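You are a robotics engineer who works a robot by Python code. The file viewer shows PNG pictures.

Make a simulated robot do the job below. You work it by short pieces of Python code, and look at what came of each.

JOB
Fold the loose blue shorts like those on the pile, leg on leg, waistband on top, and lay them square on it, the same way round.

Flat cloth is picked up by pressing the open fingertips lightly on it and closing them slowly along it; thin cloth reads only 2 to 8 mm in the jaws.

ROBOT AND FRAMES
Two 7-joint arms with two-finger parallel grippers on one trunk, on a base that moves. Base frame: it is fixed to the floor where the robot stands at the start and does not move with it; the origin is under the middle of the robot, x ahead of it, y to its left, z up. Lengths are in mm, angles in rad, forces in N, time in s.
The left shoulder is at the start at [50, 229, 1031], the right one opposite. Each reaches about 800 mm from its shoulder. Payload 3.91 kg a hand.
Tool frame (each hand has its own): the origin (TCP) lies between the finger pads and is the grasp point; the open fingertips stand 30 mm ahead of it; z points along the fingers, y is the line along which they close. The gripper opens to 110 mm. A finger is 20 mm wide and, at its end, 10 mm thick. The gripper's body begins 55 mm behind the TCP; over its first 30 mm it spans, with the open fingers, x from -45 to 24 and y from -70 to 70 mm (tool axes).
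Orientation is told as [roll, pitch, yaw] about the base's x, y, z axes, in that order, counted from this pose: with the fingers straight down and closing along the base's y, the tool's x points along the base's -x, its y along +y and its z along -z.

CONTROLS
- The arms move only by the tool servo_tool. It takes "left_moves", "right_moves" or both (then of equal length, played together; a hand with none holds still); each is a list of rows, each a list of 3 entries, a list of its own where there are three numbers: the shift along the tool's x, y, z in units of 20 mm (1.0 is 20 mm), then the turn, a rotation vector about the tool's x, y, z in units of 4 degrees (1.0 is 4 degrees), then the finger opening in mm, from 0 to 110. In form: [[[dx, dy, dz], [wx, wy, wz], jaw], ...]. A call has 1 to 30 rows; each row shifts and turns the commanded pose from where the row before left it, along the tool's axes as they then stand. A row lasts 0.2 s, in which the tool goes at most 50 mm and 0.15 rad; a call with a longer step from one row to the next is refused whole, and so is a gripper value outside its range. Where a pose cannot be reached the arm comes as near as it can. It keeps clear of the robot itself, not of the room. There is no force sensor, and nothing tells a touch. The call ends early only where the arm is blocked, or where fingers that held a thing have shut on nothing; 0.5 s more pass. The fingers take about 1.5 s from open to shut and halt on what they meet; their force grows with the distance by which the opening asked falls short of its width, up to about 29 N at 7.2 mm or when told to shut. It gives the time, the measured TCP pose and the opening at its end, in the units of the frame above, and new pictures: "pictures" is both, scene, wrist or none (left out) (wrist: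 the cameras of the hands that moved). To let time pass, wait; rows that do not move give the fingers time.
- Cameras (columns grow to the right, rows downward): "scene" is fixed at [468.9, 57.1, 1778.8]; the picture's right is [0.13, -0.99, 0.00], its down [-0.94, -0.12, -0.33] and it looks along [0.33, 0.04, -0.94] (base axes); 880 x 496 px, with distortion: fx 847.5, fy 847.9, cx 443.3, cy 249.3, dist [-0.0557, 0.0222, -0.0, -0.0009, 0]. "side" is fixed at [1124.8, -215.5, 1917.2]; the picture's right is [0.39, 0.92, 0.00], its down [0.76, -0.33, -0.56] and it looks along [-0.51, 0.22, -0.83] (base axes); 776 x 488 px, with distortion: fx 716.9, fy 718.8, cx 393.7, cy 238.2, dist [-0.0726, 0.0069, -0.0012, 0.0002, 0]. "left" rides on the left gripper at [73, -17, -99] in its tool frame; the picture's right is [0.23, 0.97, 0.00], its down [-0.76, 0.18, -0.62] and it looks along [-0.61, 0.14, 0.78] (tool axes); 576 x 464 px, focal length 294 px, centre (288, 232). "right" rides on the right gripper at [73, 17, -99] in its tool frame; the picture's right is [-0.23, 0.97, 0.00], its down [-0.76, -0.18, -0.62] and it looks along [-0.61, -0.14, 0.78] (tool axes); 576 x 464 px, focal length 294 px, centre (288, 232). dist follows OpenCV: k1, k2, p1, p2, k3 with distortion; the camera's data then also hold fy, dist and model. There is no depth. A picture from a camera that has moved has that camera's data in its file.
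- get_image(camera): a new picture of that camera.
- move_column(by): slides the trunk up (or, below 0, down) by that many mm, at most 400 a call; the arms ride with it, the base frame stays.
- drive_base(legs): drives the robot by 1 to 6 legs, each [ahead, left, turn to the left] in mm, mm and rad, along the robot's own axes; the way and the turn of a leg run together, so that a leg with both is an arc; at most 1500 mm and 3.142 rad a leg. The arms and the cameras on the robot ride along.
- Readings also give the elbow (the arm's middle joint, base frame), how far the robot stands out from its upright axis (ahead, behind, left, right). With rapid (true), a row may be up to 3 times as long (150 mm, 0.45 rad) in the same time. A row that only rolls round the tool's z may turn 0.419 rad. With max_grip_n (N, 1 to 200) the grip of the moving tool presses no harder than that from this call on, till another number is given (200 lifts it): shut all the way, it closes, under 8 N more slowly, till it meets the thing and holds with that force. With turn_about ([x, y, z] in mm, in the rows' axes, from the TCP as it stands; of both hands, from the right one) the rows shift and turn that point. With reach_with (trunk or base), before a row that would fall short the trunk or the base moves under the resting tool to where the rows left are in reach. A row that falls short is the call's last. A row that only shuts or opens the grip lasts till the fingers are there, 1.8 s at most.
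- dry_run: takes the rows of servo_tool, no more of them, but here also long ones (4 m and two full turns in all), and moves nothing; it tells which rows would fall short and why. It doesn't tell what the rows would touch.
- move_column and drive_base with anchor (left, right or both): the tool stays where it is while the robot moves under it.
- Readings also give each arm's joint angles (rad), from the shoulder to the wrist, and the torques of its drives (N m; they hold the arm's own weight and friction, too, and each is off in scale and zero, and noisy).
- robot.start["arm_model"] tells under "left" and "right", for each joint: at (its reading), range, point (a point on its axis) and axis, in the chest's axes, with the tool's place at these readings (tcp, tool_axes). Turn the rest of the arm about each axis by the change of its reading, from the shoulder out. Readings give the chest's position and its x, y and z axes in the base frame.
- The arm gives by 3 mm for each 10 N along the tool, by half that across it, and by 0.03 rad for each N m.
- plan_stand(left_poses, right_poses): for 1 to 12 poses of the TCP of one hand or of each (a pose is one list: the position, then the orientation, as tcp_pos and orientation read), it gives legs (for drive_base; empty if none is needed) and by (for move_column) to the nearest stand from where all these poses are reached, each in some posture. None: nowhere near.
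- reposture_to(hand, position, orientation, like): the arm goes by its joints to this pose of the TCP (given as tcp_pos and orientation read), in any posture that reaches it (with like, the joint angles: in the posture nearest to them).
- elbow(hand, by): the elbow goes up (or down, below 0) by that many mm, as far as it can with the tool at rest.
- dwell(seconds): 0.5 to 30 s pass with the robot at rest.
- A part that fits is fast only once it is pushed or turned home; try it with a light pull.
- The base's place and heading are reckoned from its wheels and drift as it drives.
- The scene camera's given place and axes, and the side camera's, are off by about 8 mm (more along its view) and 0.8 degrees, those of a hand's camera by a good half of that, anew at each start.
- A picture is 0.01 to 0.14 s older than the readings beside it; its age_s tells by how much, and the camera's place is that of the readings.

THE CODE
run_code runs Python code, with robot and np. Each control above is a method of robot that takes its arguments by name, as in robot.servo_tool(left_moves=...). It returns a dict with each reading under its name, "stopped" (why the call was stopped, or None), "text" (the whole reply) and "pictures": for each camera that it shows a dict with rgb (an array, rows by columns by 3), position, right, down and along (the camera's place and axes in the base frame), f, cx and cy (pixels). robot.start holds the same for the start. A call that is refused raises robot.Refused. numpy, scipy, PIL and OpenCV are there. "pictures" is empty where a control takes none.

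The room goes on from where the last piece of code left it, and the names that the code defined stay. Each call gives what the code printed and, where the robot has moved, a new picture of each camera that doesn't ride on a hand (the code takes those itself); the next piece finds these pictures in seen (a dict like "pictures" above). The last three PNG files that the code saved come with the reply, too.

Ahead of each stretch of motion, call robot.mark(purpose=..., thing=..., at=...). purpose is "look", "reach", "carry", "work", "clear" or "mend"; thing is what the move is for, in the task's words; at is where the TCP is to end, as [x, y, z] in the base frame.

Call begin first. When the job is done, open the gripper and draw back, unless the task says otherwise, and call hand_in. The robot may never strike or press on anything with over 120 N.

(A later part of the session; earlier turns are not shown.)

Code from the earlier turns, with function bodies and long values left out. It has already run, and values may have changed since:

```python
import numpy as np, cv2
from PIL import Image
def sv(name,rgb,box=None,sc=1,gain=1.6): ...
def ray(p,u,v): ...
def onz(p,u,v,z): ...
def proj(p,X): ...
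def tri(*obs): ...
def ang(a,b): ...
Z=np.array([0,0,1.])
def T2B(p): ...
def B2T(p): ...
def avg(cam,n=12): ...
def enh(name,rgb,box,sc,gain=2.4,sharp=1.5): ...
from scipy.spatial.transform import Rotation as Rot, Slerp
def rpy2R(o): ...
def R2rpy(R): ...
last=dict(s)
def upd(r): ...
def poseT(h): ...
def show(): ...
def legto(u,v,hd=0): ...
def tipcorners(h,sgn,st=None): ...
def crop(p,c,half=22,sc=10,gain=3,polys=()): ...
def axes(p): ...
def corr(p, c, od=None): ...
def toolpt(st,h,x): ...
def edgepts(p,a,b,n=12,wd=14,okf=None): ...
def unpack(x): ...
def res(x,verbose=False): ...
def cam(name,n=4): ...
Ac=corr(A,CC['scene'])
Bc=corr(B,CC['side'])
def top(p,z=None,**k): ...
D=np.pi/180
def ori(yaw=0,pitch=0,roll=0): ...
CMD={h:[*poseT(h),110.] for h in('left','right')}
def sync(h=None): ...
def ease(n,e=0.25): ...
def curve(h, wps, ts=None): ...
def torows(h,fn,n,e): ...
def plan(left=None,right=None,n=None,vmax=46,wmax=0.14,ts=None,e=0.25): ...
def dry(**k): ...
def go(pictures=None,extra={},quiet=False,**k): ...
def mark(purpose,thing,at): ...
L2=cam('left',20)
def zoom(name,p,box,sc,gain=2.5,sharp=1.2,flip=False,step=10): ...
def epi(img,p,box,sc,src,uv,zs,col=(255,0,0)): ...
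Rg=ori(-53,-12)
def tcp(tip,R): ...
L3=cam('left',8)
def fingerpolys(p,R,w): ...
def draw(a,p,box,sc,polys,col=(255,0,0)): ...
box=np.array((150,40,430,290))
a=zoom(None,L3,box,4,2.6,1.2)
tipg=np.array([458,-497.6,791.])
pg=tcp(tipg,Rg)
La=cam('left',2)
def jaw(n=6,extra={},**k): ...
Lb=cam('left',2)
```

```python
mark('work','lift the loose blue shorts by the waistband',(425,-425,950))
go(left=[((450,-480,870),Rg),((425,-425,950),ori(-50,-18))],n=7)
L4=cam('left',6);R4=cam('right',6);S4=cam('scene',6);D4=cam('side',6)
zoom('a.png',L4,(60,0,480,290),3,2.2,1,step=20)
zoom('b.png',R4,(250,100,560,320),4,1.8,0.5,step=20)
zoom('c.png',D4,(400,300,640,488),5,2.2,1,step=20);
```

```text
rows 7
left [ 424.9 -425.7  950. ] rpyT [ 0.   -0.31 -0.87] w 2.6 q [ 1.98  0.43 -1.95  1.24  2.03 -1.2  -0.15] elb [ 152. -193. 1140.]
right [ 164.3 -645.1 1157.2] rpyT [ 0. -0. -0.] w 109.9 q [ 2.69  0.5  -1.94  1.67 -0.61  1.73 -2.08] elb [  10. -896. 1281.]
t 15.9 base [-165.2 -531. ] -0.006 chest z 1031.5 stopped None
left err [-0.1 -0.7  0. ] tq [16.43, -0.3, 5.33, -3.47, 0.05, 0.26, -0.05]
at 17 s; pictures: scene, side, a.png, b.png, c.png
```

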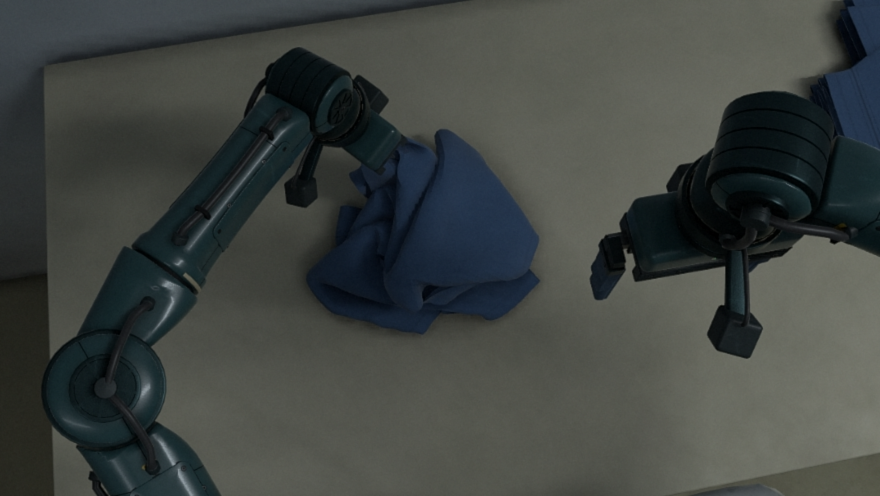

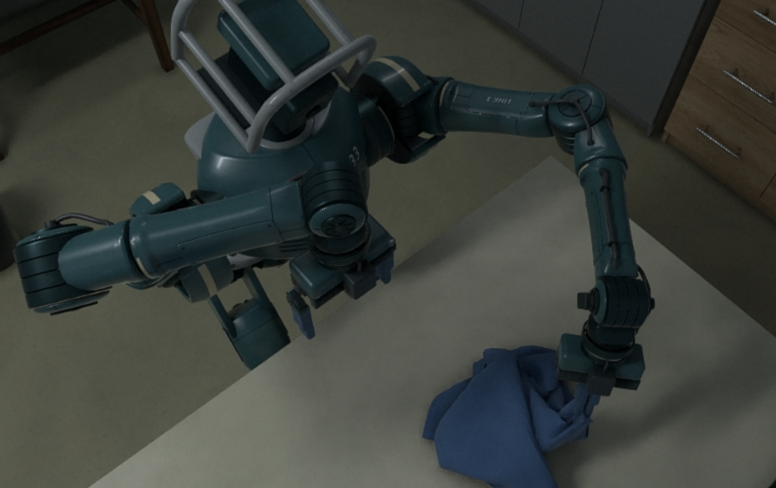

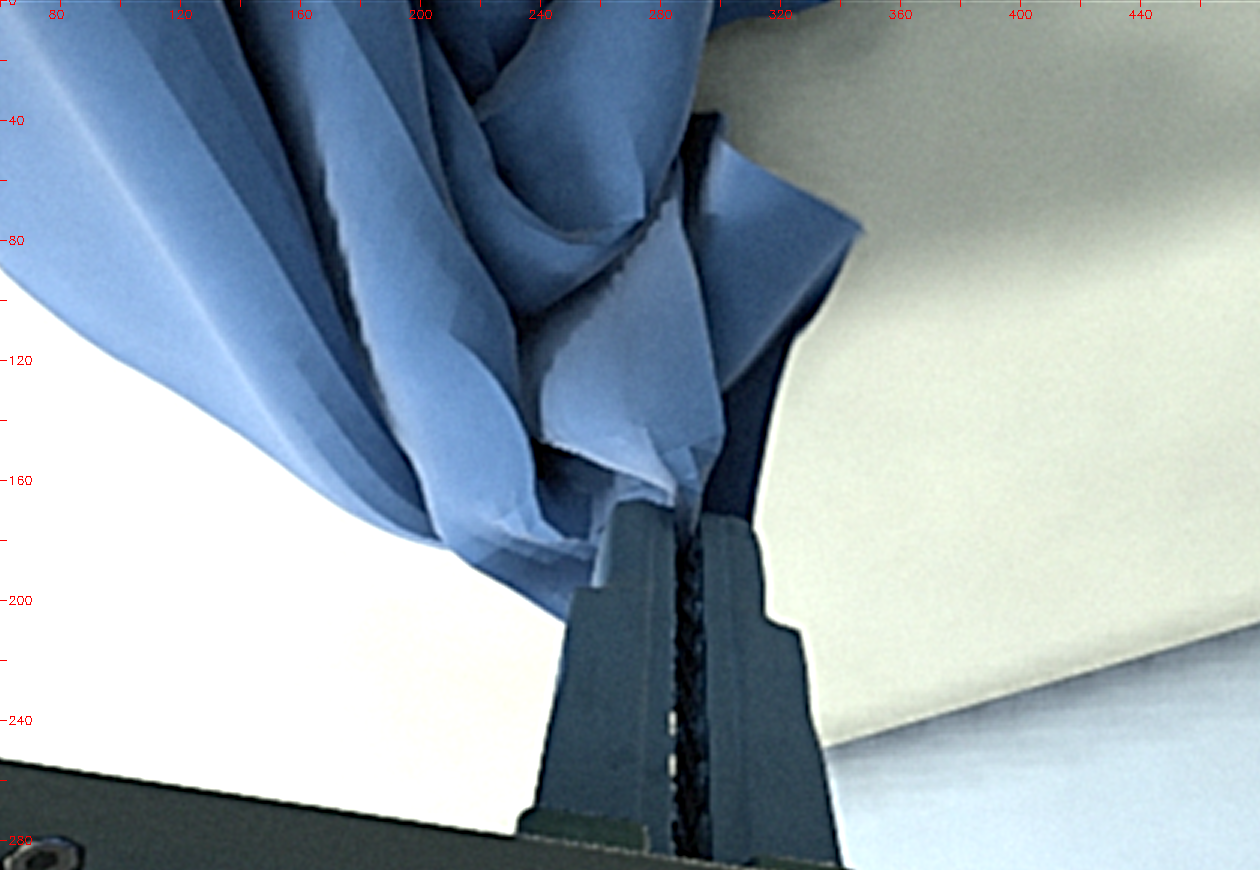

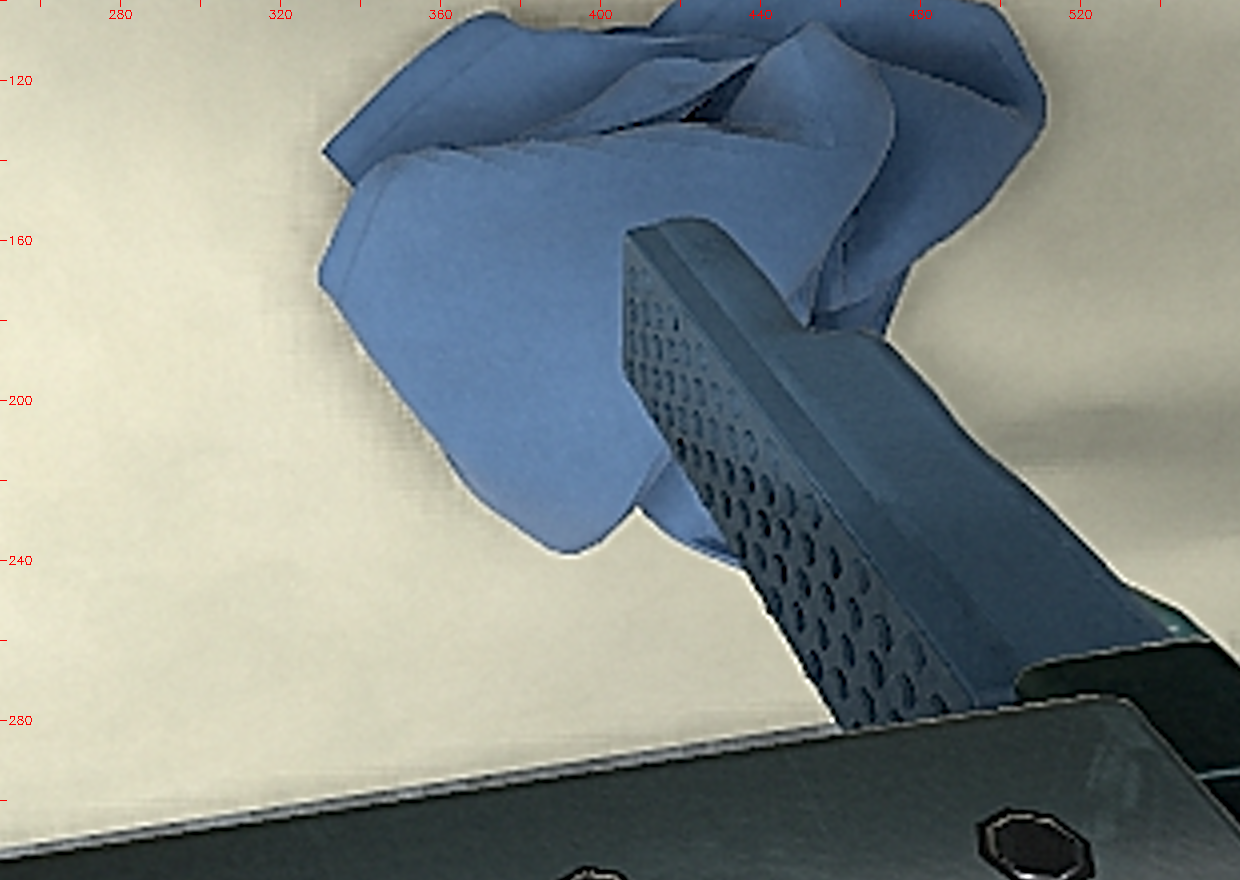

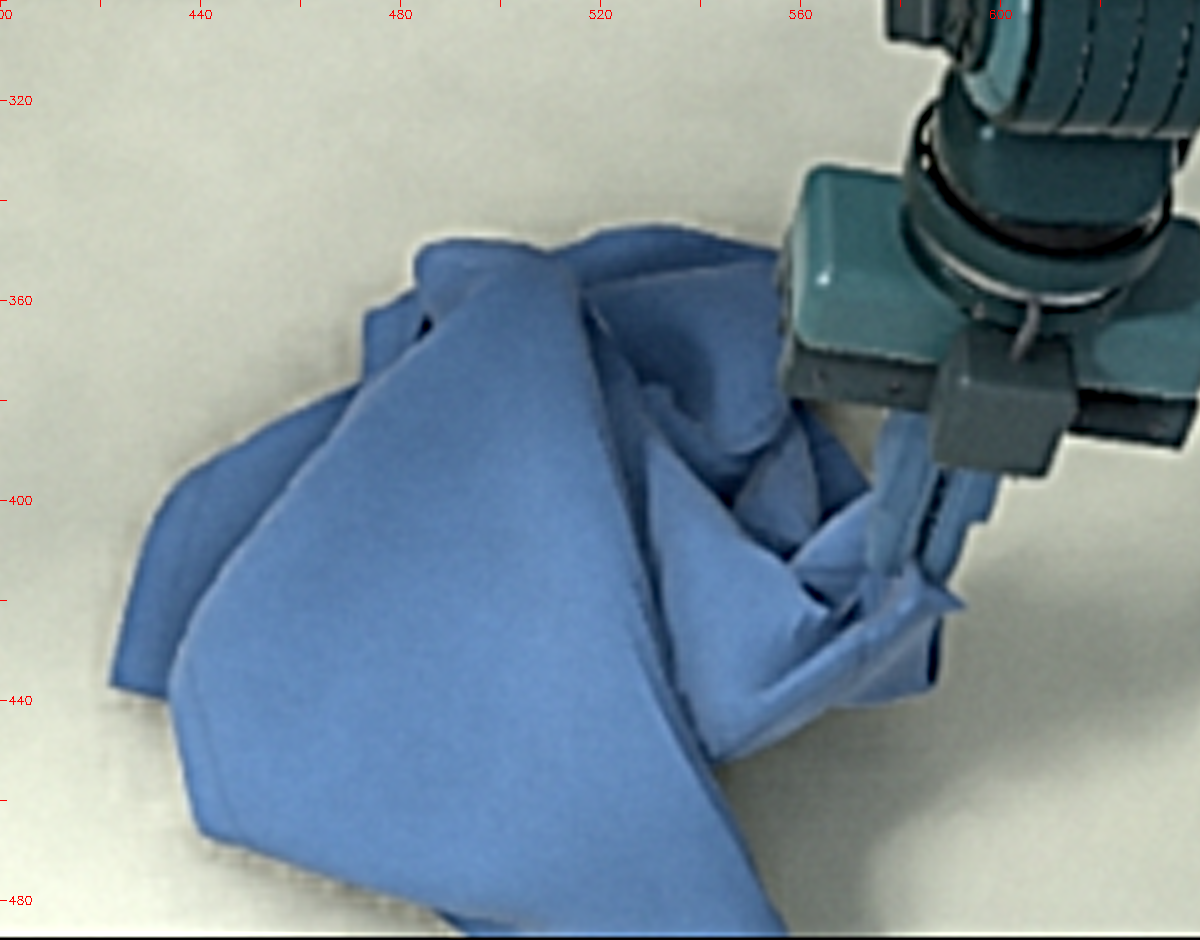

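```python
w=[((380,-430,1200),ori(-42,-42)),((330,-430,1450),ori(-30,-65))]
dry(left=w,vmax=40)
mark('work','lift the loose blue shorts until they hang free',w[-1][0])
go(left=w,vmax=40)
L4=cam('left',4);R4=cam('right',4)
zoom('a.png',L4,(0,0,576,320),2,2.0,1,step=20)
zoom('b.png',R4,(0,0,576,400),2,1.8,0.5,step=20);
```

```text
rows 17
every row is in reach
rows 17
left [ 330.4 -430.  1449.9] rpyT [-0.01 -1.13 -0.52] w 2.6 q [ 2.64  0.3  -1.68  0.74  2.09 -1.31  0.13] elb [  30. -234. 1296.]
right [ 164.4 -645.  1157.2] rpyT [ 0. -0. -0.] w 109.9 q [ 2.69  0.5  -1.94  1.67 -0.61  1.73 -2.08] elb [  10. -896. 1281.]
t 20.4 base [-165.2 -531. ] -0.006 chest z 1031.3 stopped None
left err [ 0.4  0.  -0.1] tq [10.72, 0.28, 2.76, -2.84, -0.16, 1.79, 0.05]
at 21 s; pictures: scene, side, a.png, b.png
```

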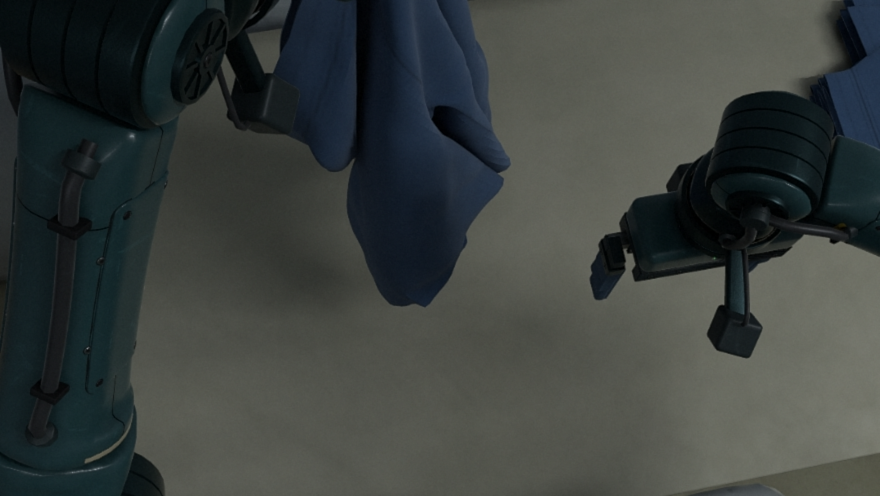

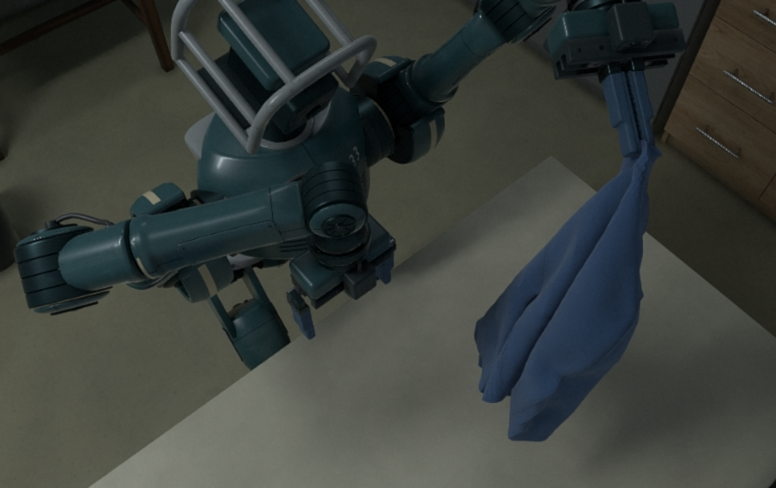

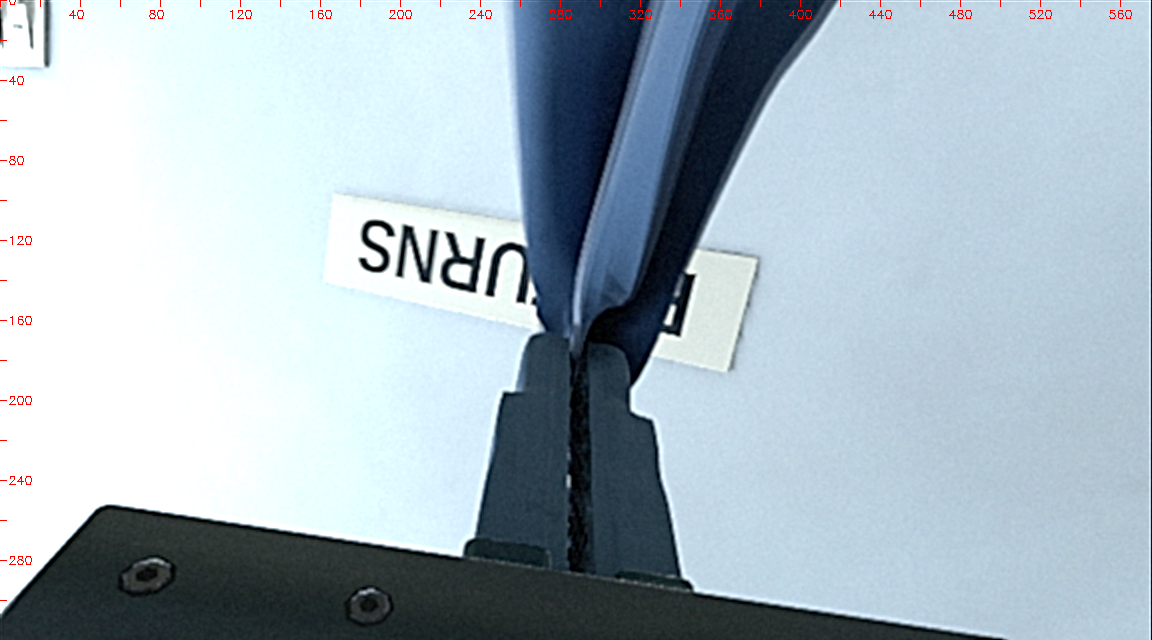

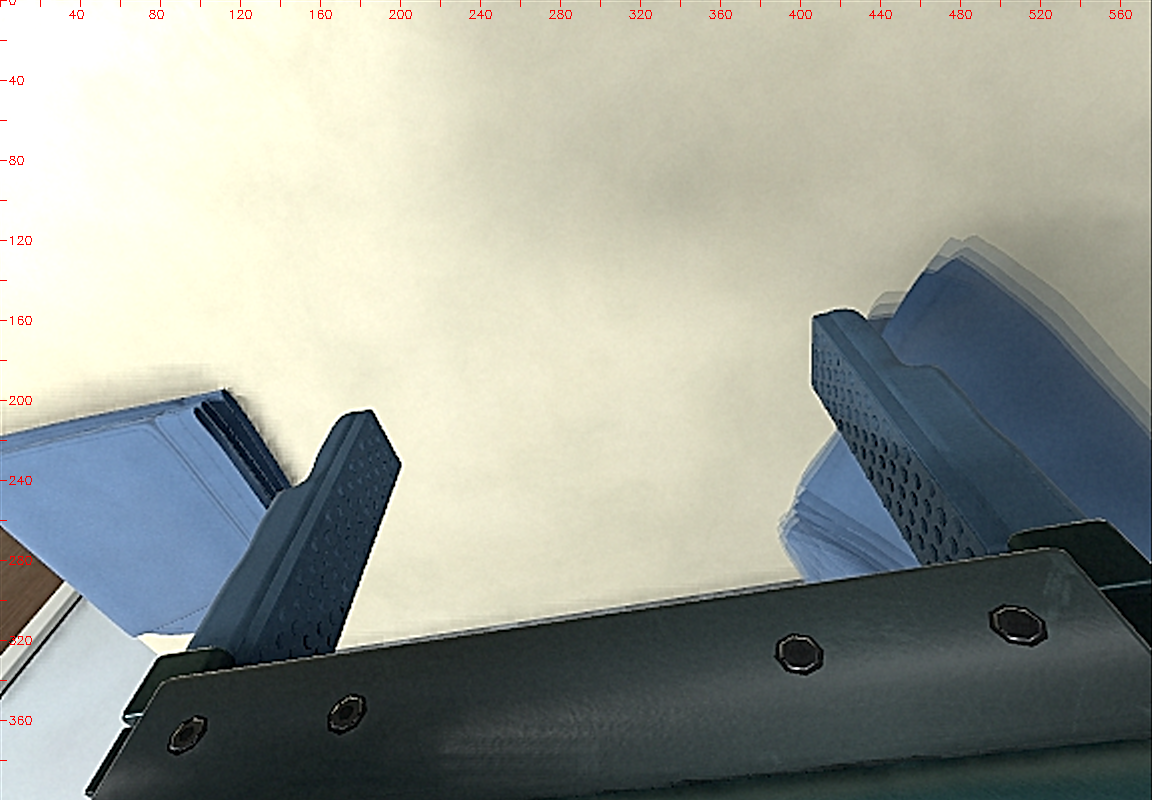

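```python
upd(robot.dwell(seconds=2.5))
S5=cam('scene',3);D5=cam('side',3)
zoom('a.png',S5,(230,0,560,320),3.5,3.2,1.5,step=20)
zoom('b.png',D5,(450,120,700,460),3.5,2.8,1.5,step=20);
print(robot.get_image(camera='side')['time'])
```

```text
Traceback (most recent call last):
  File "code23", line 6, in <module>
    print(robot.get_image(camera='side')['time'])
          ~~~~~~~~~~~~~~~~~~~~~~~~~~~~~~^^^^^^^^
KeyError: 'time'
at 29 s; pictures: scene, side, a.png, b.png
```

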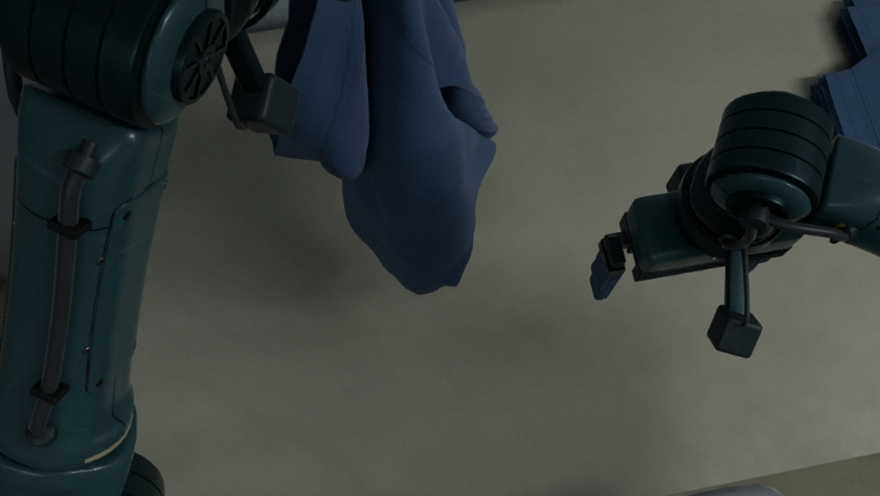

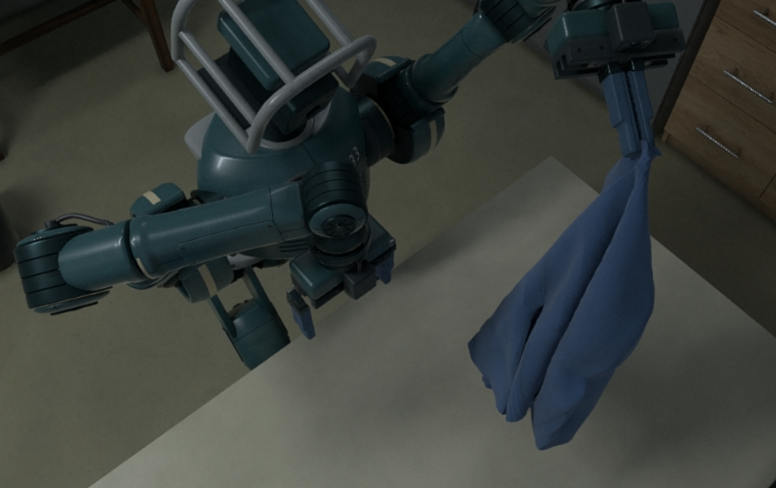

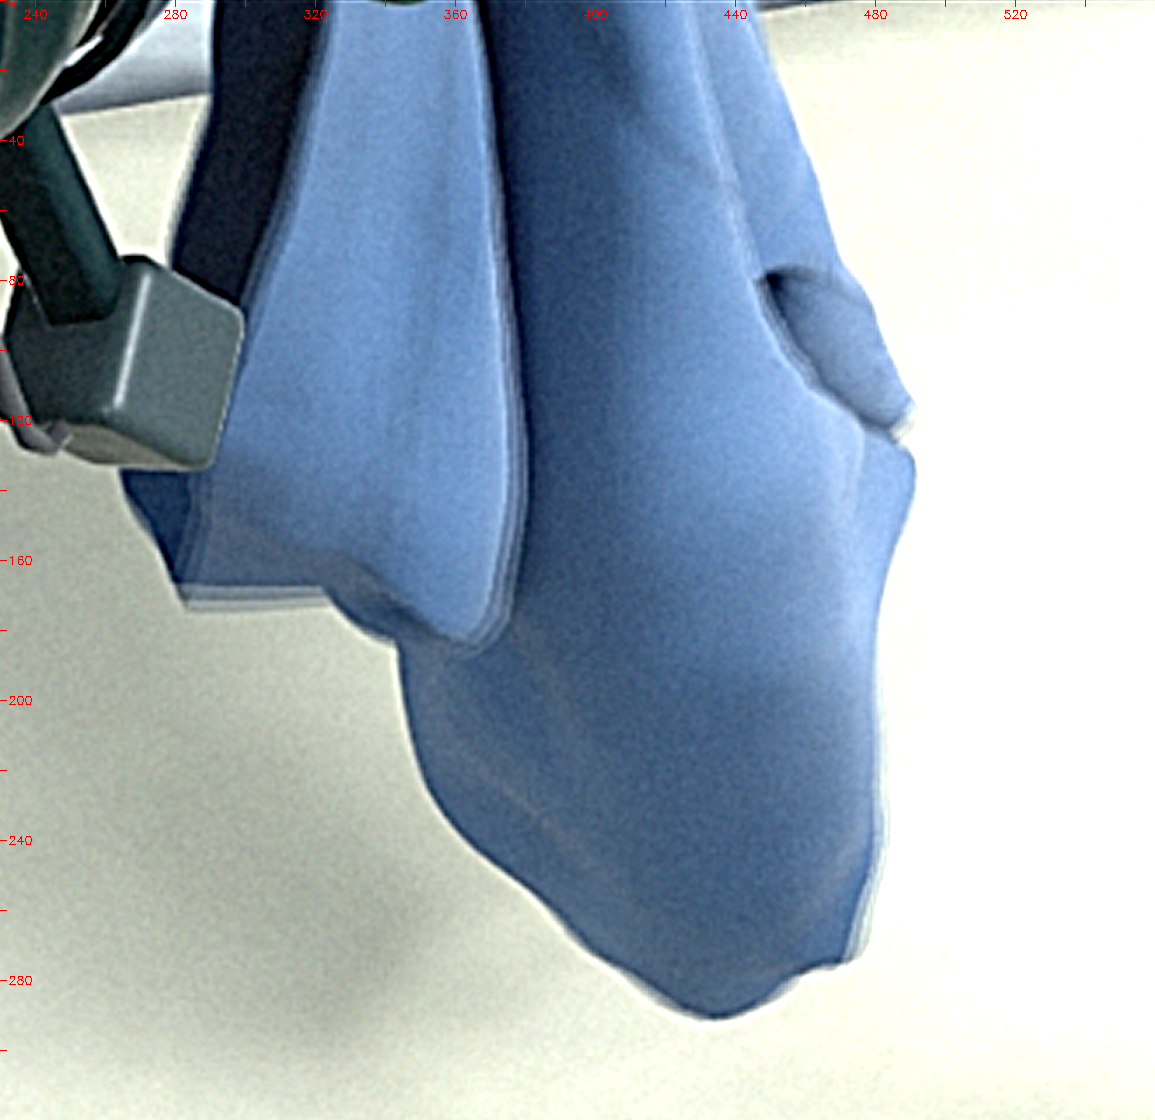

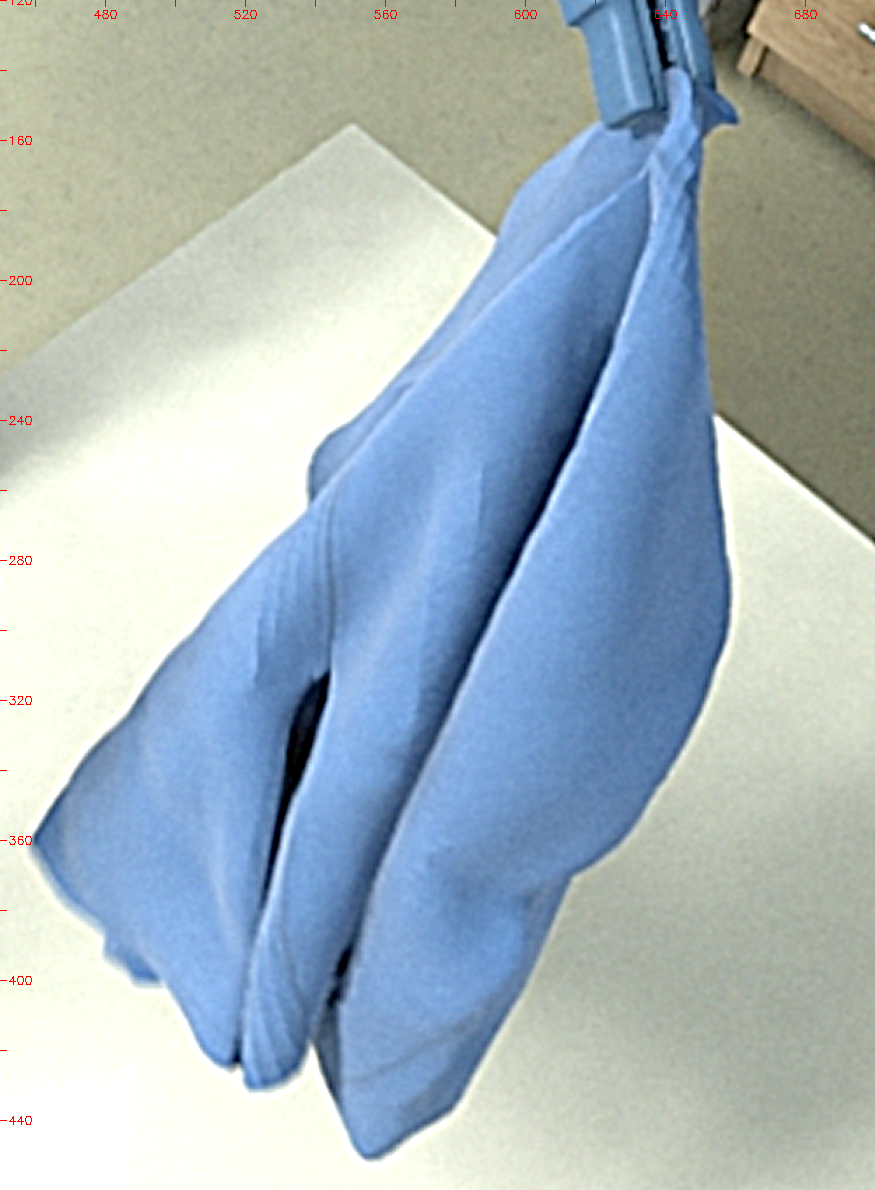

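```python
import time
upd(robot.dwell(seconds=4))
ser=[(cam('scene',1),cam('side',1)) for i in range(6)]
Image.fromarray(np.hstack([zoom(None,a,(240,0,520,320),0.9,3,0.5,step=40) for a,b in ser])).save('c.png')
S5,D5=ser[-1]
zoom('a.png',S5,(230,0,560,320),3.5,3.2,1.0,step=20)
zoom('b.png',D5,(450,120,700,460),3.5,2.8,1.0,step=20);
```

```text
at 35 s; pictures: scene, side, c.png, a.png, b.png
```

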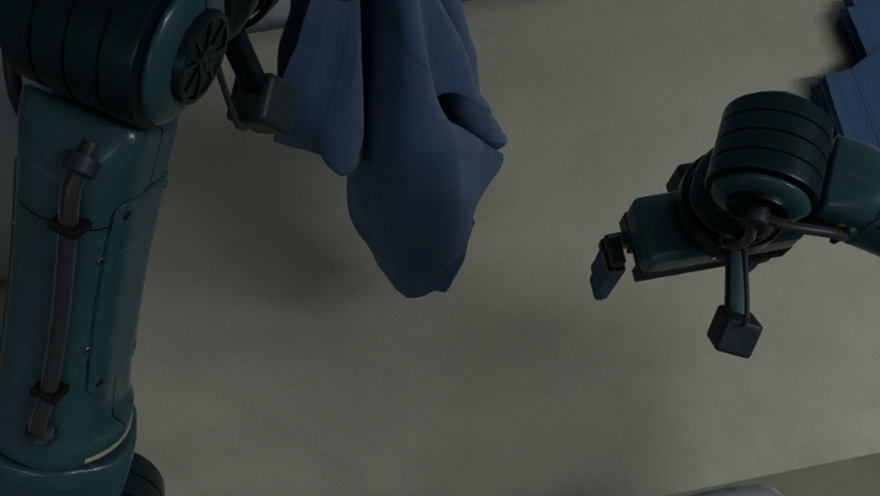

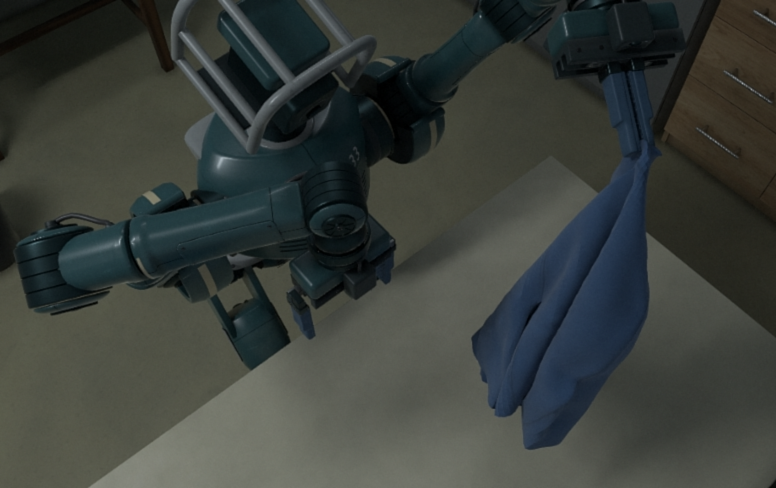

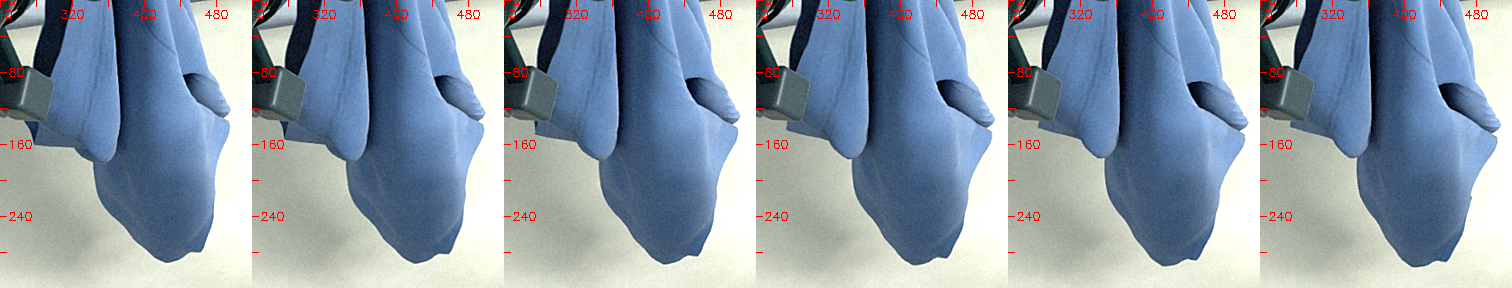

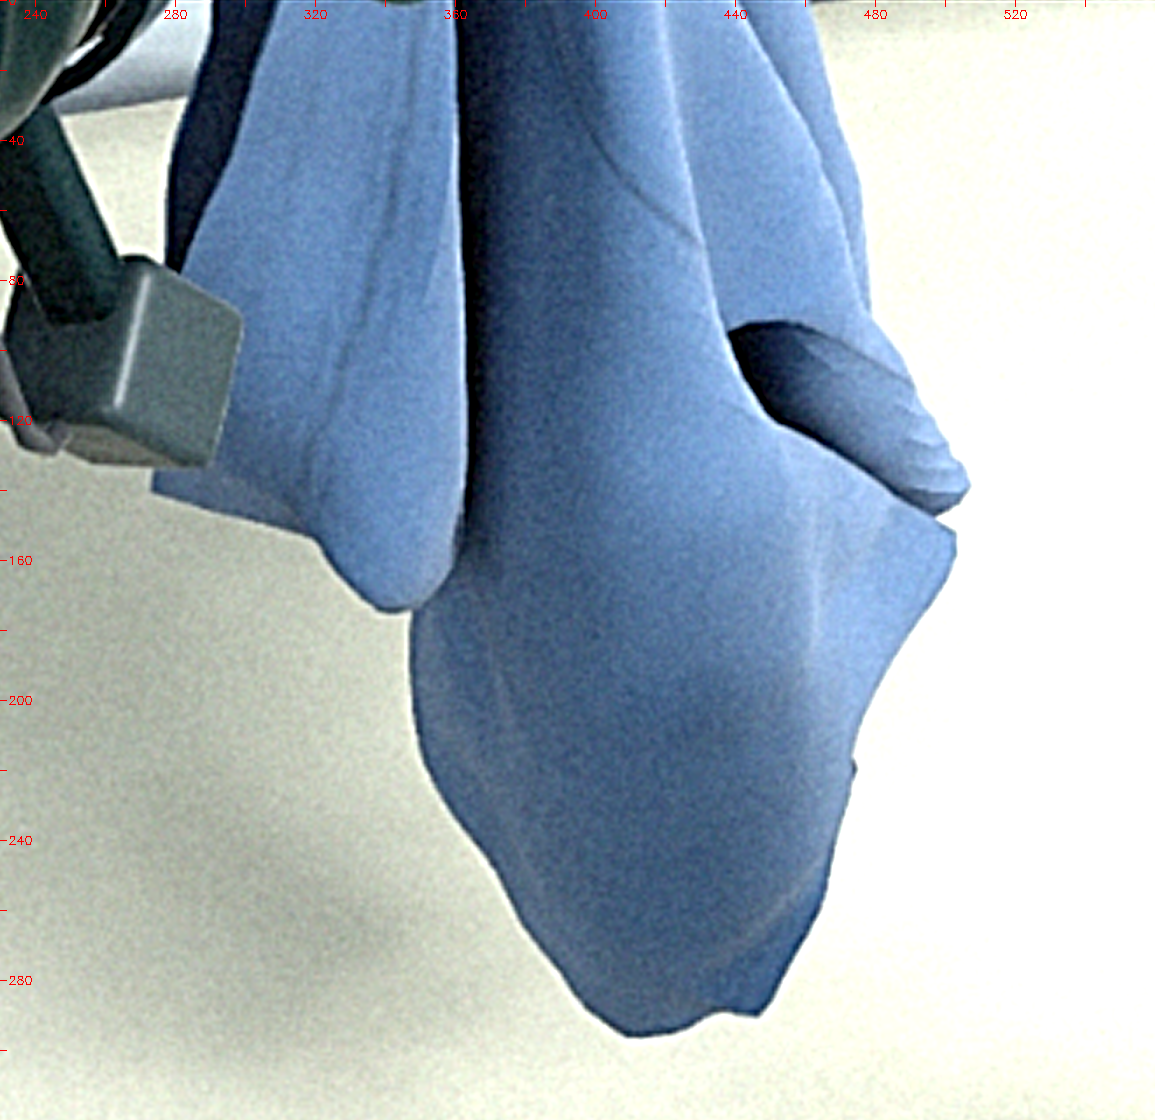

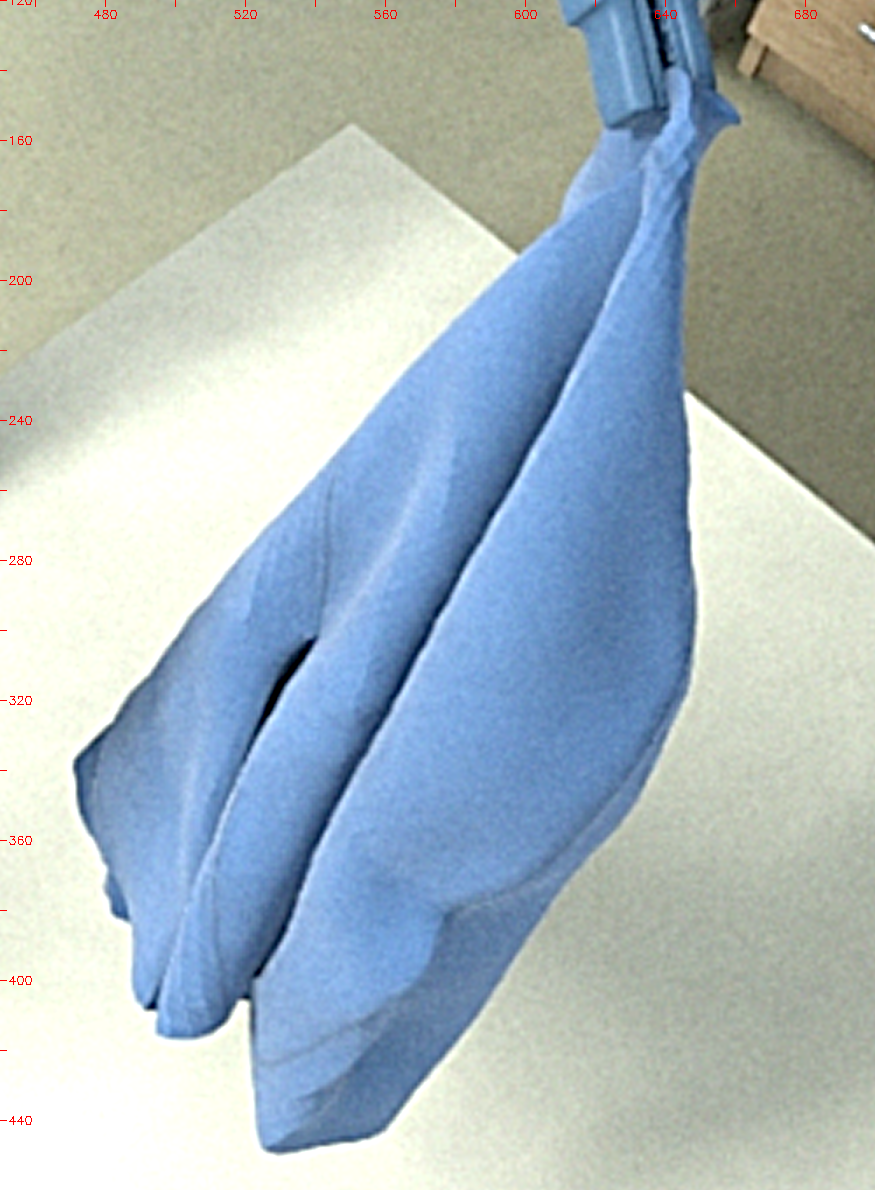

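```python
tipL=poseT('left')[0]+30*poseT('left')[1][:,2];print('tip',tipL.round())
for uv in((274,140),(320,153),(343,174)):
    print(uv,[(B2T(onz(S5,*uv,z)).round(),round(np.linalg.norm(B2T(onz(S5,*uv,z))-tipL))) for z in(1120,1090,1060)])
for a,b in(((446,290),(483,382)),((410,296),(472,338)),((502,155),(494,407)),((506,139),(497,415)),((438,94),(540,302))):
    X,e=tri((S5,*a),(D5,*b));print(a,B2T(X).round(),e)
D6=cam('side',10)
zoom('a.png',D6,(590,110,690,210),9,2.8,1.5);
# head top
print(B2T(onz(S5,730,488,1400)),B2T(onz(S5,730,488,1500)))
for z in(1350,1400,1450,1500):print(z,B2T(onz(D5,300,85,z)).round())
```

```text
tip [ 354. -444. 1437.]
(274, 140) [(array([ 343., -342., 1120.]), 333), (array([ 360., -339., 1090.]), 362), (array([ 376., -335., 1060.]), 393)]
(320, 153) [(array([ 323., -380., 1120.]), 325), (array([ 339., -378., 1090.]), 353), (array([ 355., -376., 1060.]), 383)]
(343, 174) [(array([ 300., -397., 1120.]), 325), (array([ 315., -396., 1090.]), 352), (array([ 329., -394., 1060.]), 381)]
(446, 290) [ 277. -479.  824.] [6.3, 6.3]
(410, 296) [ 241. -451.  899.] [14.4, 14.4]
(502, 155) [ 355. -553.  996.] [3.0, 3.0]
(506, 139) [ 367. -560. 1004.] [2.2, 2.2]
(438, 94) [ 332. -483. 1176.] [2.3, 2.3]
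[ -12.80180334 -552.06807428 1400.        ] [ -13.90688217 -517.78723955 1500.        ]
1350 [  16. -578. 1350.]
1400 [  61. -604. 1400.]
1450 [ 106. -630. 1450.]
1500 [ 152. -656. 1500.]
at 35 s; pictures: a.png
```

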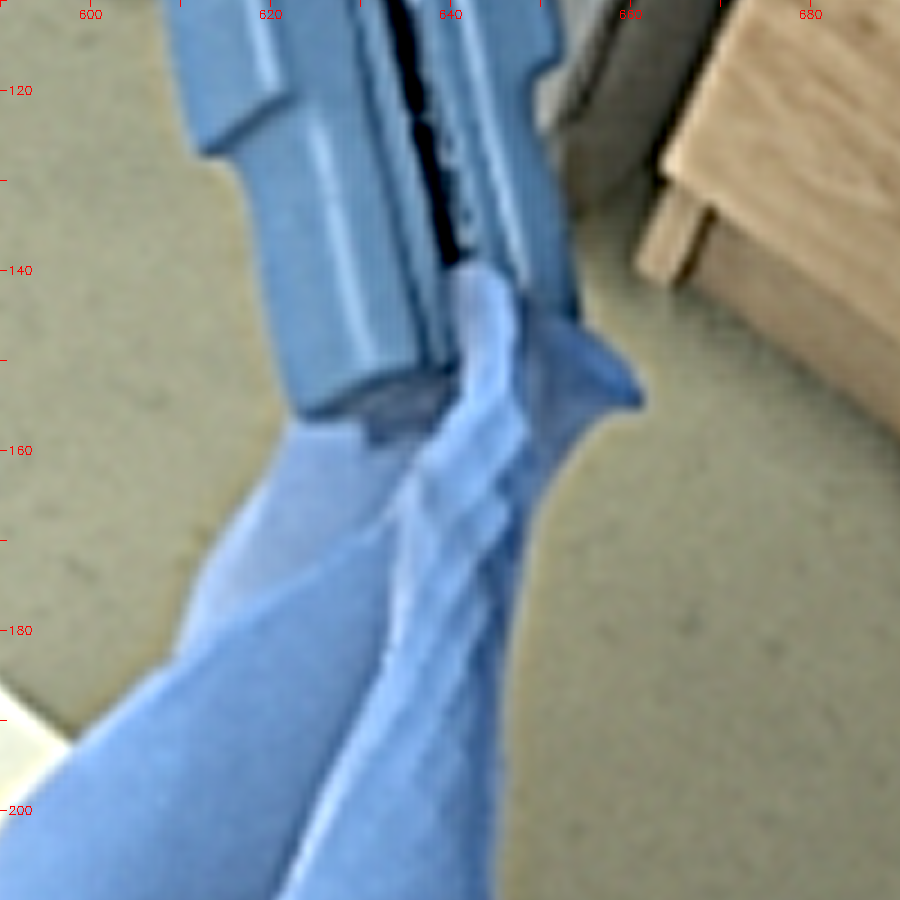

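```python
mark('reach','second waistband corner of the shorts',(325,-520,1030))
r=upd(robot.move_column(by=160,anchor='both'));show();sync()
def tilted(yaw,fw=0,lf=0):
    # twist about the vertical first, then lean the fingers forward (fw) / to the left (lf), degrees
    return Rot.from_rotvec(np.array([lf,-fw,0.])*D).as_matrix()@ori(yaw)
RL=tilted(-185,28,-8)
wl=[(tcp((335,-425,1432),tilted(-105,45,-18)),tilted(-105,45,-18)),(tcp((305,-400,1420),RL),RL)]
Rr1=tilted(-80,12,72);print(Rr1.round(2))
wr=[((250,-680,1110),tilted(-40,6,36),90),((305,-660,1060),Rr1,70)]
dry(left=wl,right=wr,wmax=0.125,e=0.2)
```

```text
left [ 330.2 -430.2 1449.4] rpyT [-0.   -1.13 -0.52] w 2.6 q [ 2.62  0.67 -1.86  1.59  1.9  -0.92  0.52] elb [  14. -126. 1407.]
right [ 164.1 -644.5 1156.5] rpyT [ 0. -0. -0.] w 109.9 q [ 2.54  0.57 -2.08  2.08 -0.83  1.32 -1.94] elb [  42. -914. 1406.]
t 38.4 base [-165.2 -531. ] -0.006 chest z 1188.7 stopped None
[[-0.28  0.95  0.16]
 [ 0.33 -0.06  0.94]
 [ 0.9   0.32 -0.29]]
rows 28
every row is in reach
at 39 s; pictures: scene, side
```

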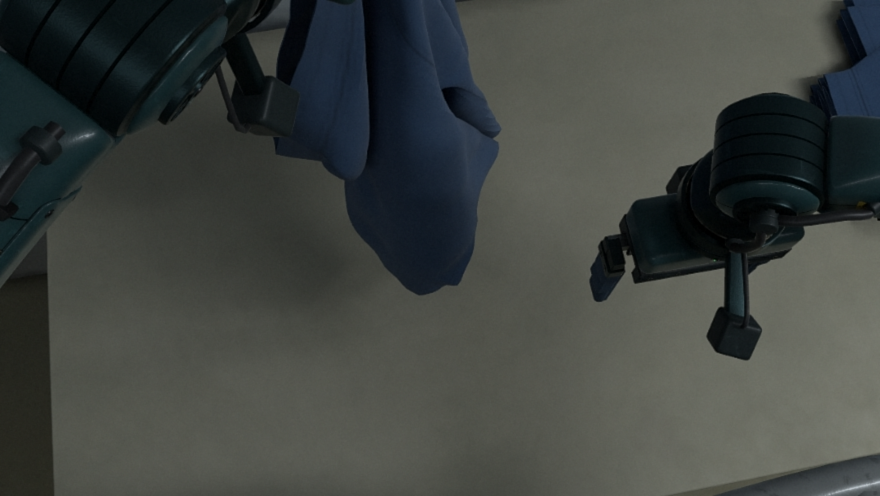

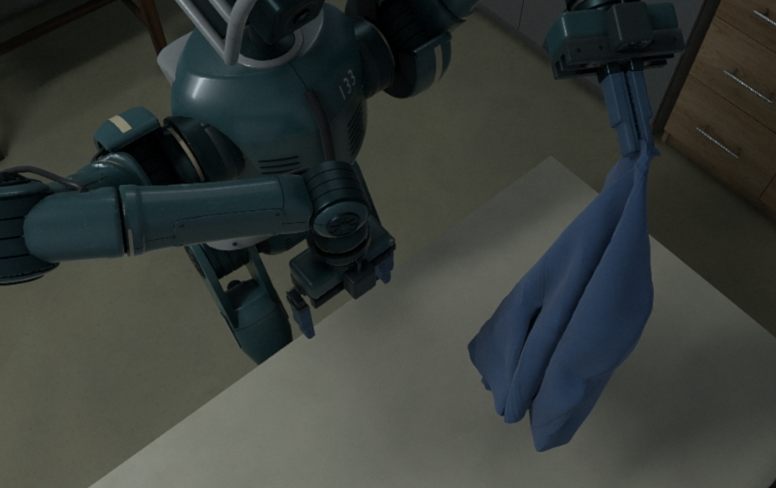

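```python
def aim(az,el,up=True):
    z=np.array([np.cos(el*D)*np.cos(az*D),np.cos(el*D)*np.sin(az*D),np.sin(el*D)])
    x=Z-z*(Z@z);x/=np.linalg.norm(x);x=x if up else -x
    return np.stack([x,np.cross(z,x),z],1)
RL2=tilted(-178,30,-9);Rm=tilted(-105,45,-18)
wl=[(tcp((335,-425,1432),Rm),Rm),(tcp((307,-402,1412),RL2),RL2),(tcp((305,-400,1368),RL),RL)]
Rr1=aim(82,-15)
Rs=Slerp([0,1],Rot.from_matrix([CMD['right'][1],Rr1]))
wr=[((245,-675,1115),Rs(0.5).as_matrix(),92),((295,-665,1065),Rs(0.93).as_matrix(),74),((302,-650,1055),Rr1,70)]
dry(left=wl,right=wr,wmax=0.135,e=0.15,ts=[0.45,0.87,1])
go(left=wl,right=wr,wmax=0.135,e=0.15,ts=[0.45,0.87,1])
upd(robot.dwell(seconds=1.5))
R6=cam('right',1);S6=cam('scene',1);D6=cam('side',1)
zoom('a.png',R6,(0,0,576,320),2,1.8,0.5,step=20)
zoom('b.png',S6,(300,0,700,340),3,3.2,1.0,step=20)
zoom('c.png',D6,(380,120,700,460),3,2.8,1.0,step=20);
```

```text
rows 27
every row is in reach
rows 27
left [ 291.5 -396.5 1393.6] rpyT [0.11 0.5  3.08] w 2.6 q [ 2.47  0.56 -1.63  1.4   1.97 -1.67 -2.3 ] elb [  56. -158. 1403.]
right [ 302.9 -650.9 1056.2] rpyT [-0.01  1.31 -1.72] w 70.6 q [ 1.7   1.01 -2.    1.8  -0.    0.64 -1.78] elb [   60. -1016.  1204.]
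t 46.1 base [-165.2 -531. ] -0.006 chest z 1190.1 stopped None
left err [ 0.5 -0.5 -0.6] tq [11.21, -0.68, 4.32, -4.31, -0.35, 0.76, 0.01]
right err [ 0.9 -0.9  1.2] tq [9.51, -1.44, 6.66, 1.18, 0.46, 0.3, -0.07]
at 48 s; pictures: scene, side, a.png, b.png, c.png
```

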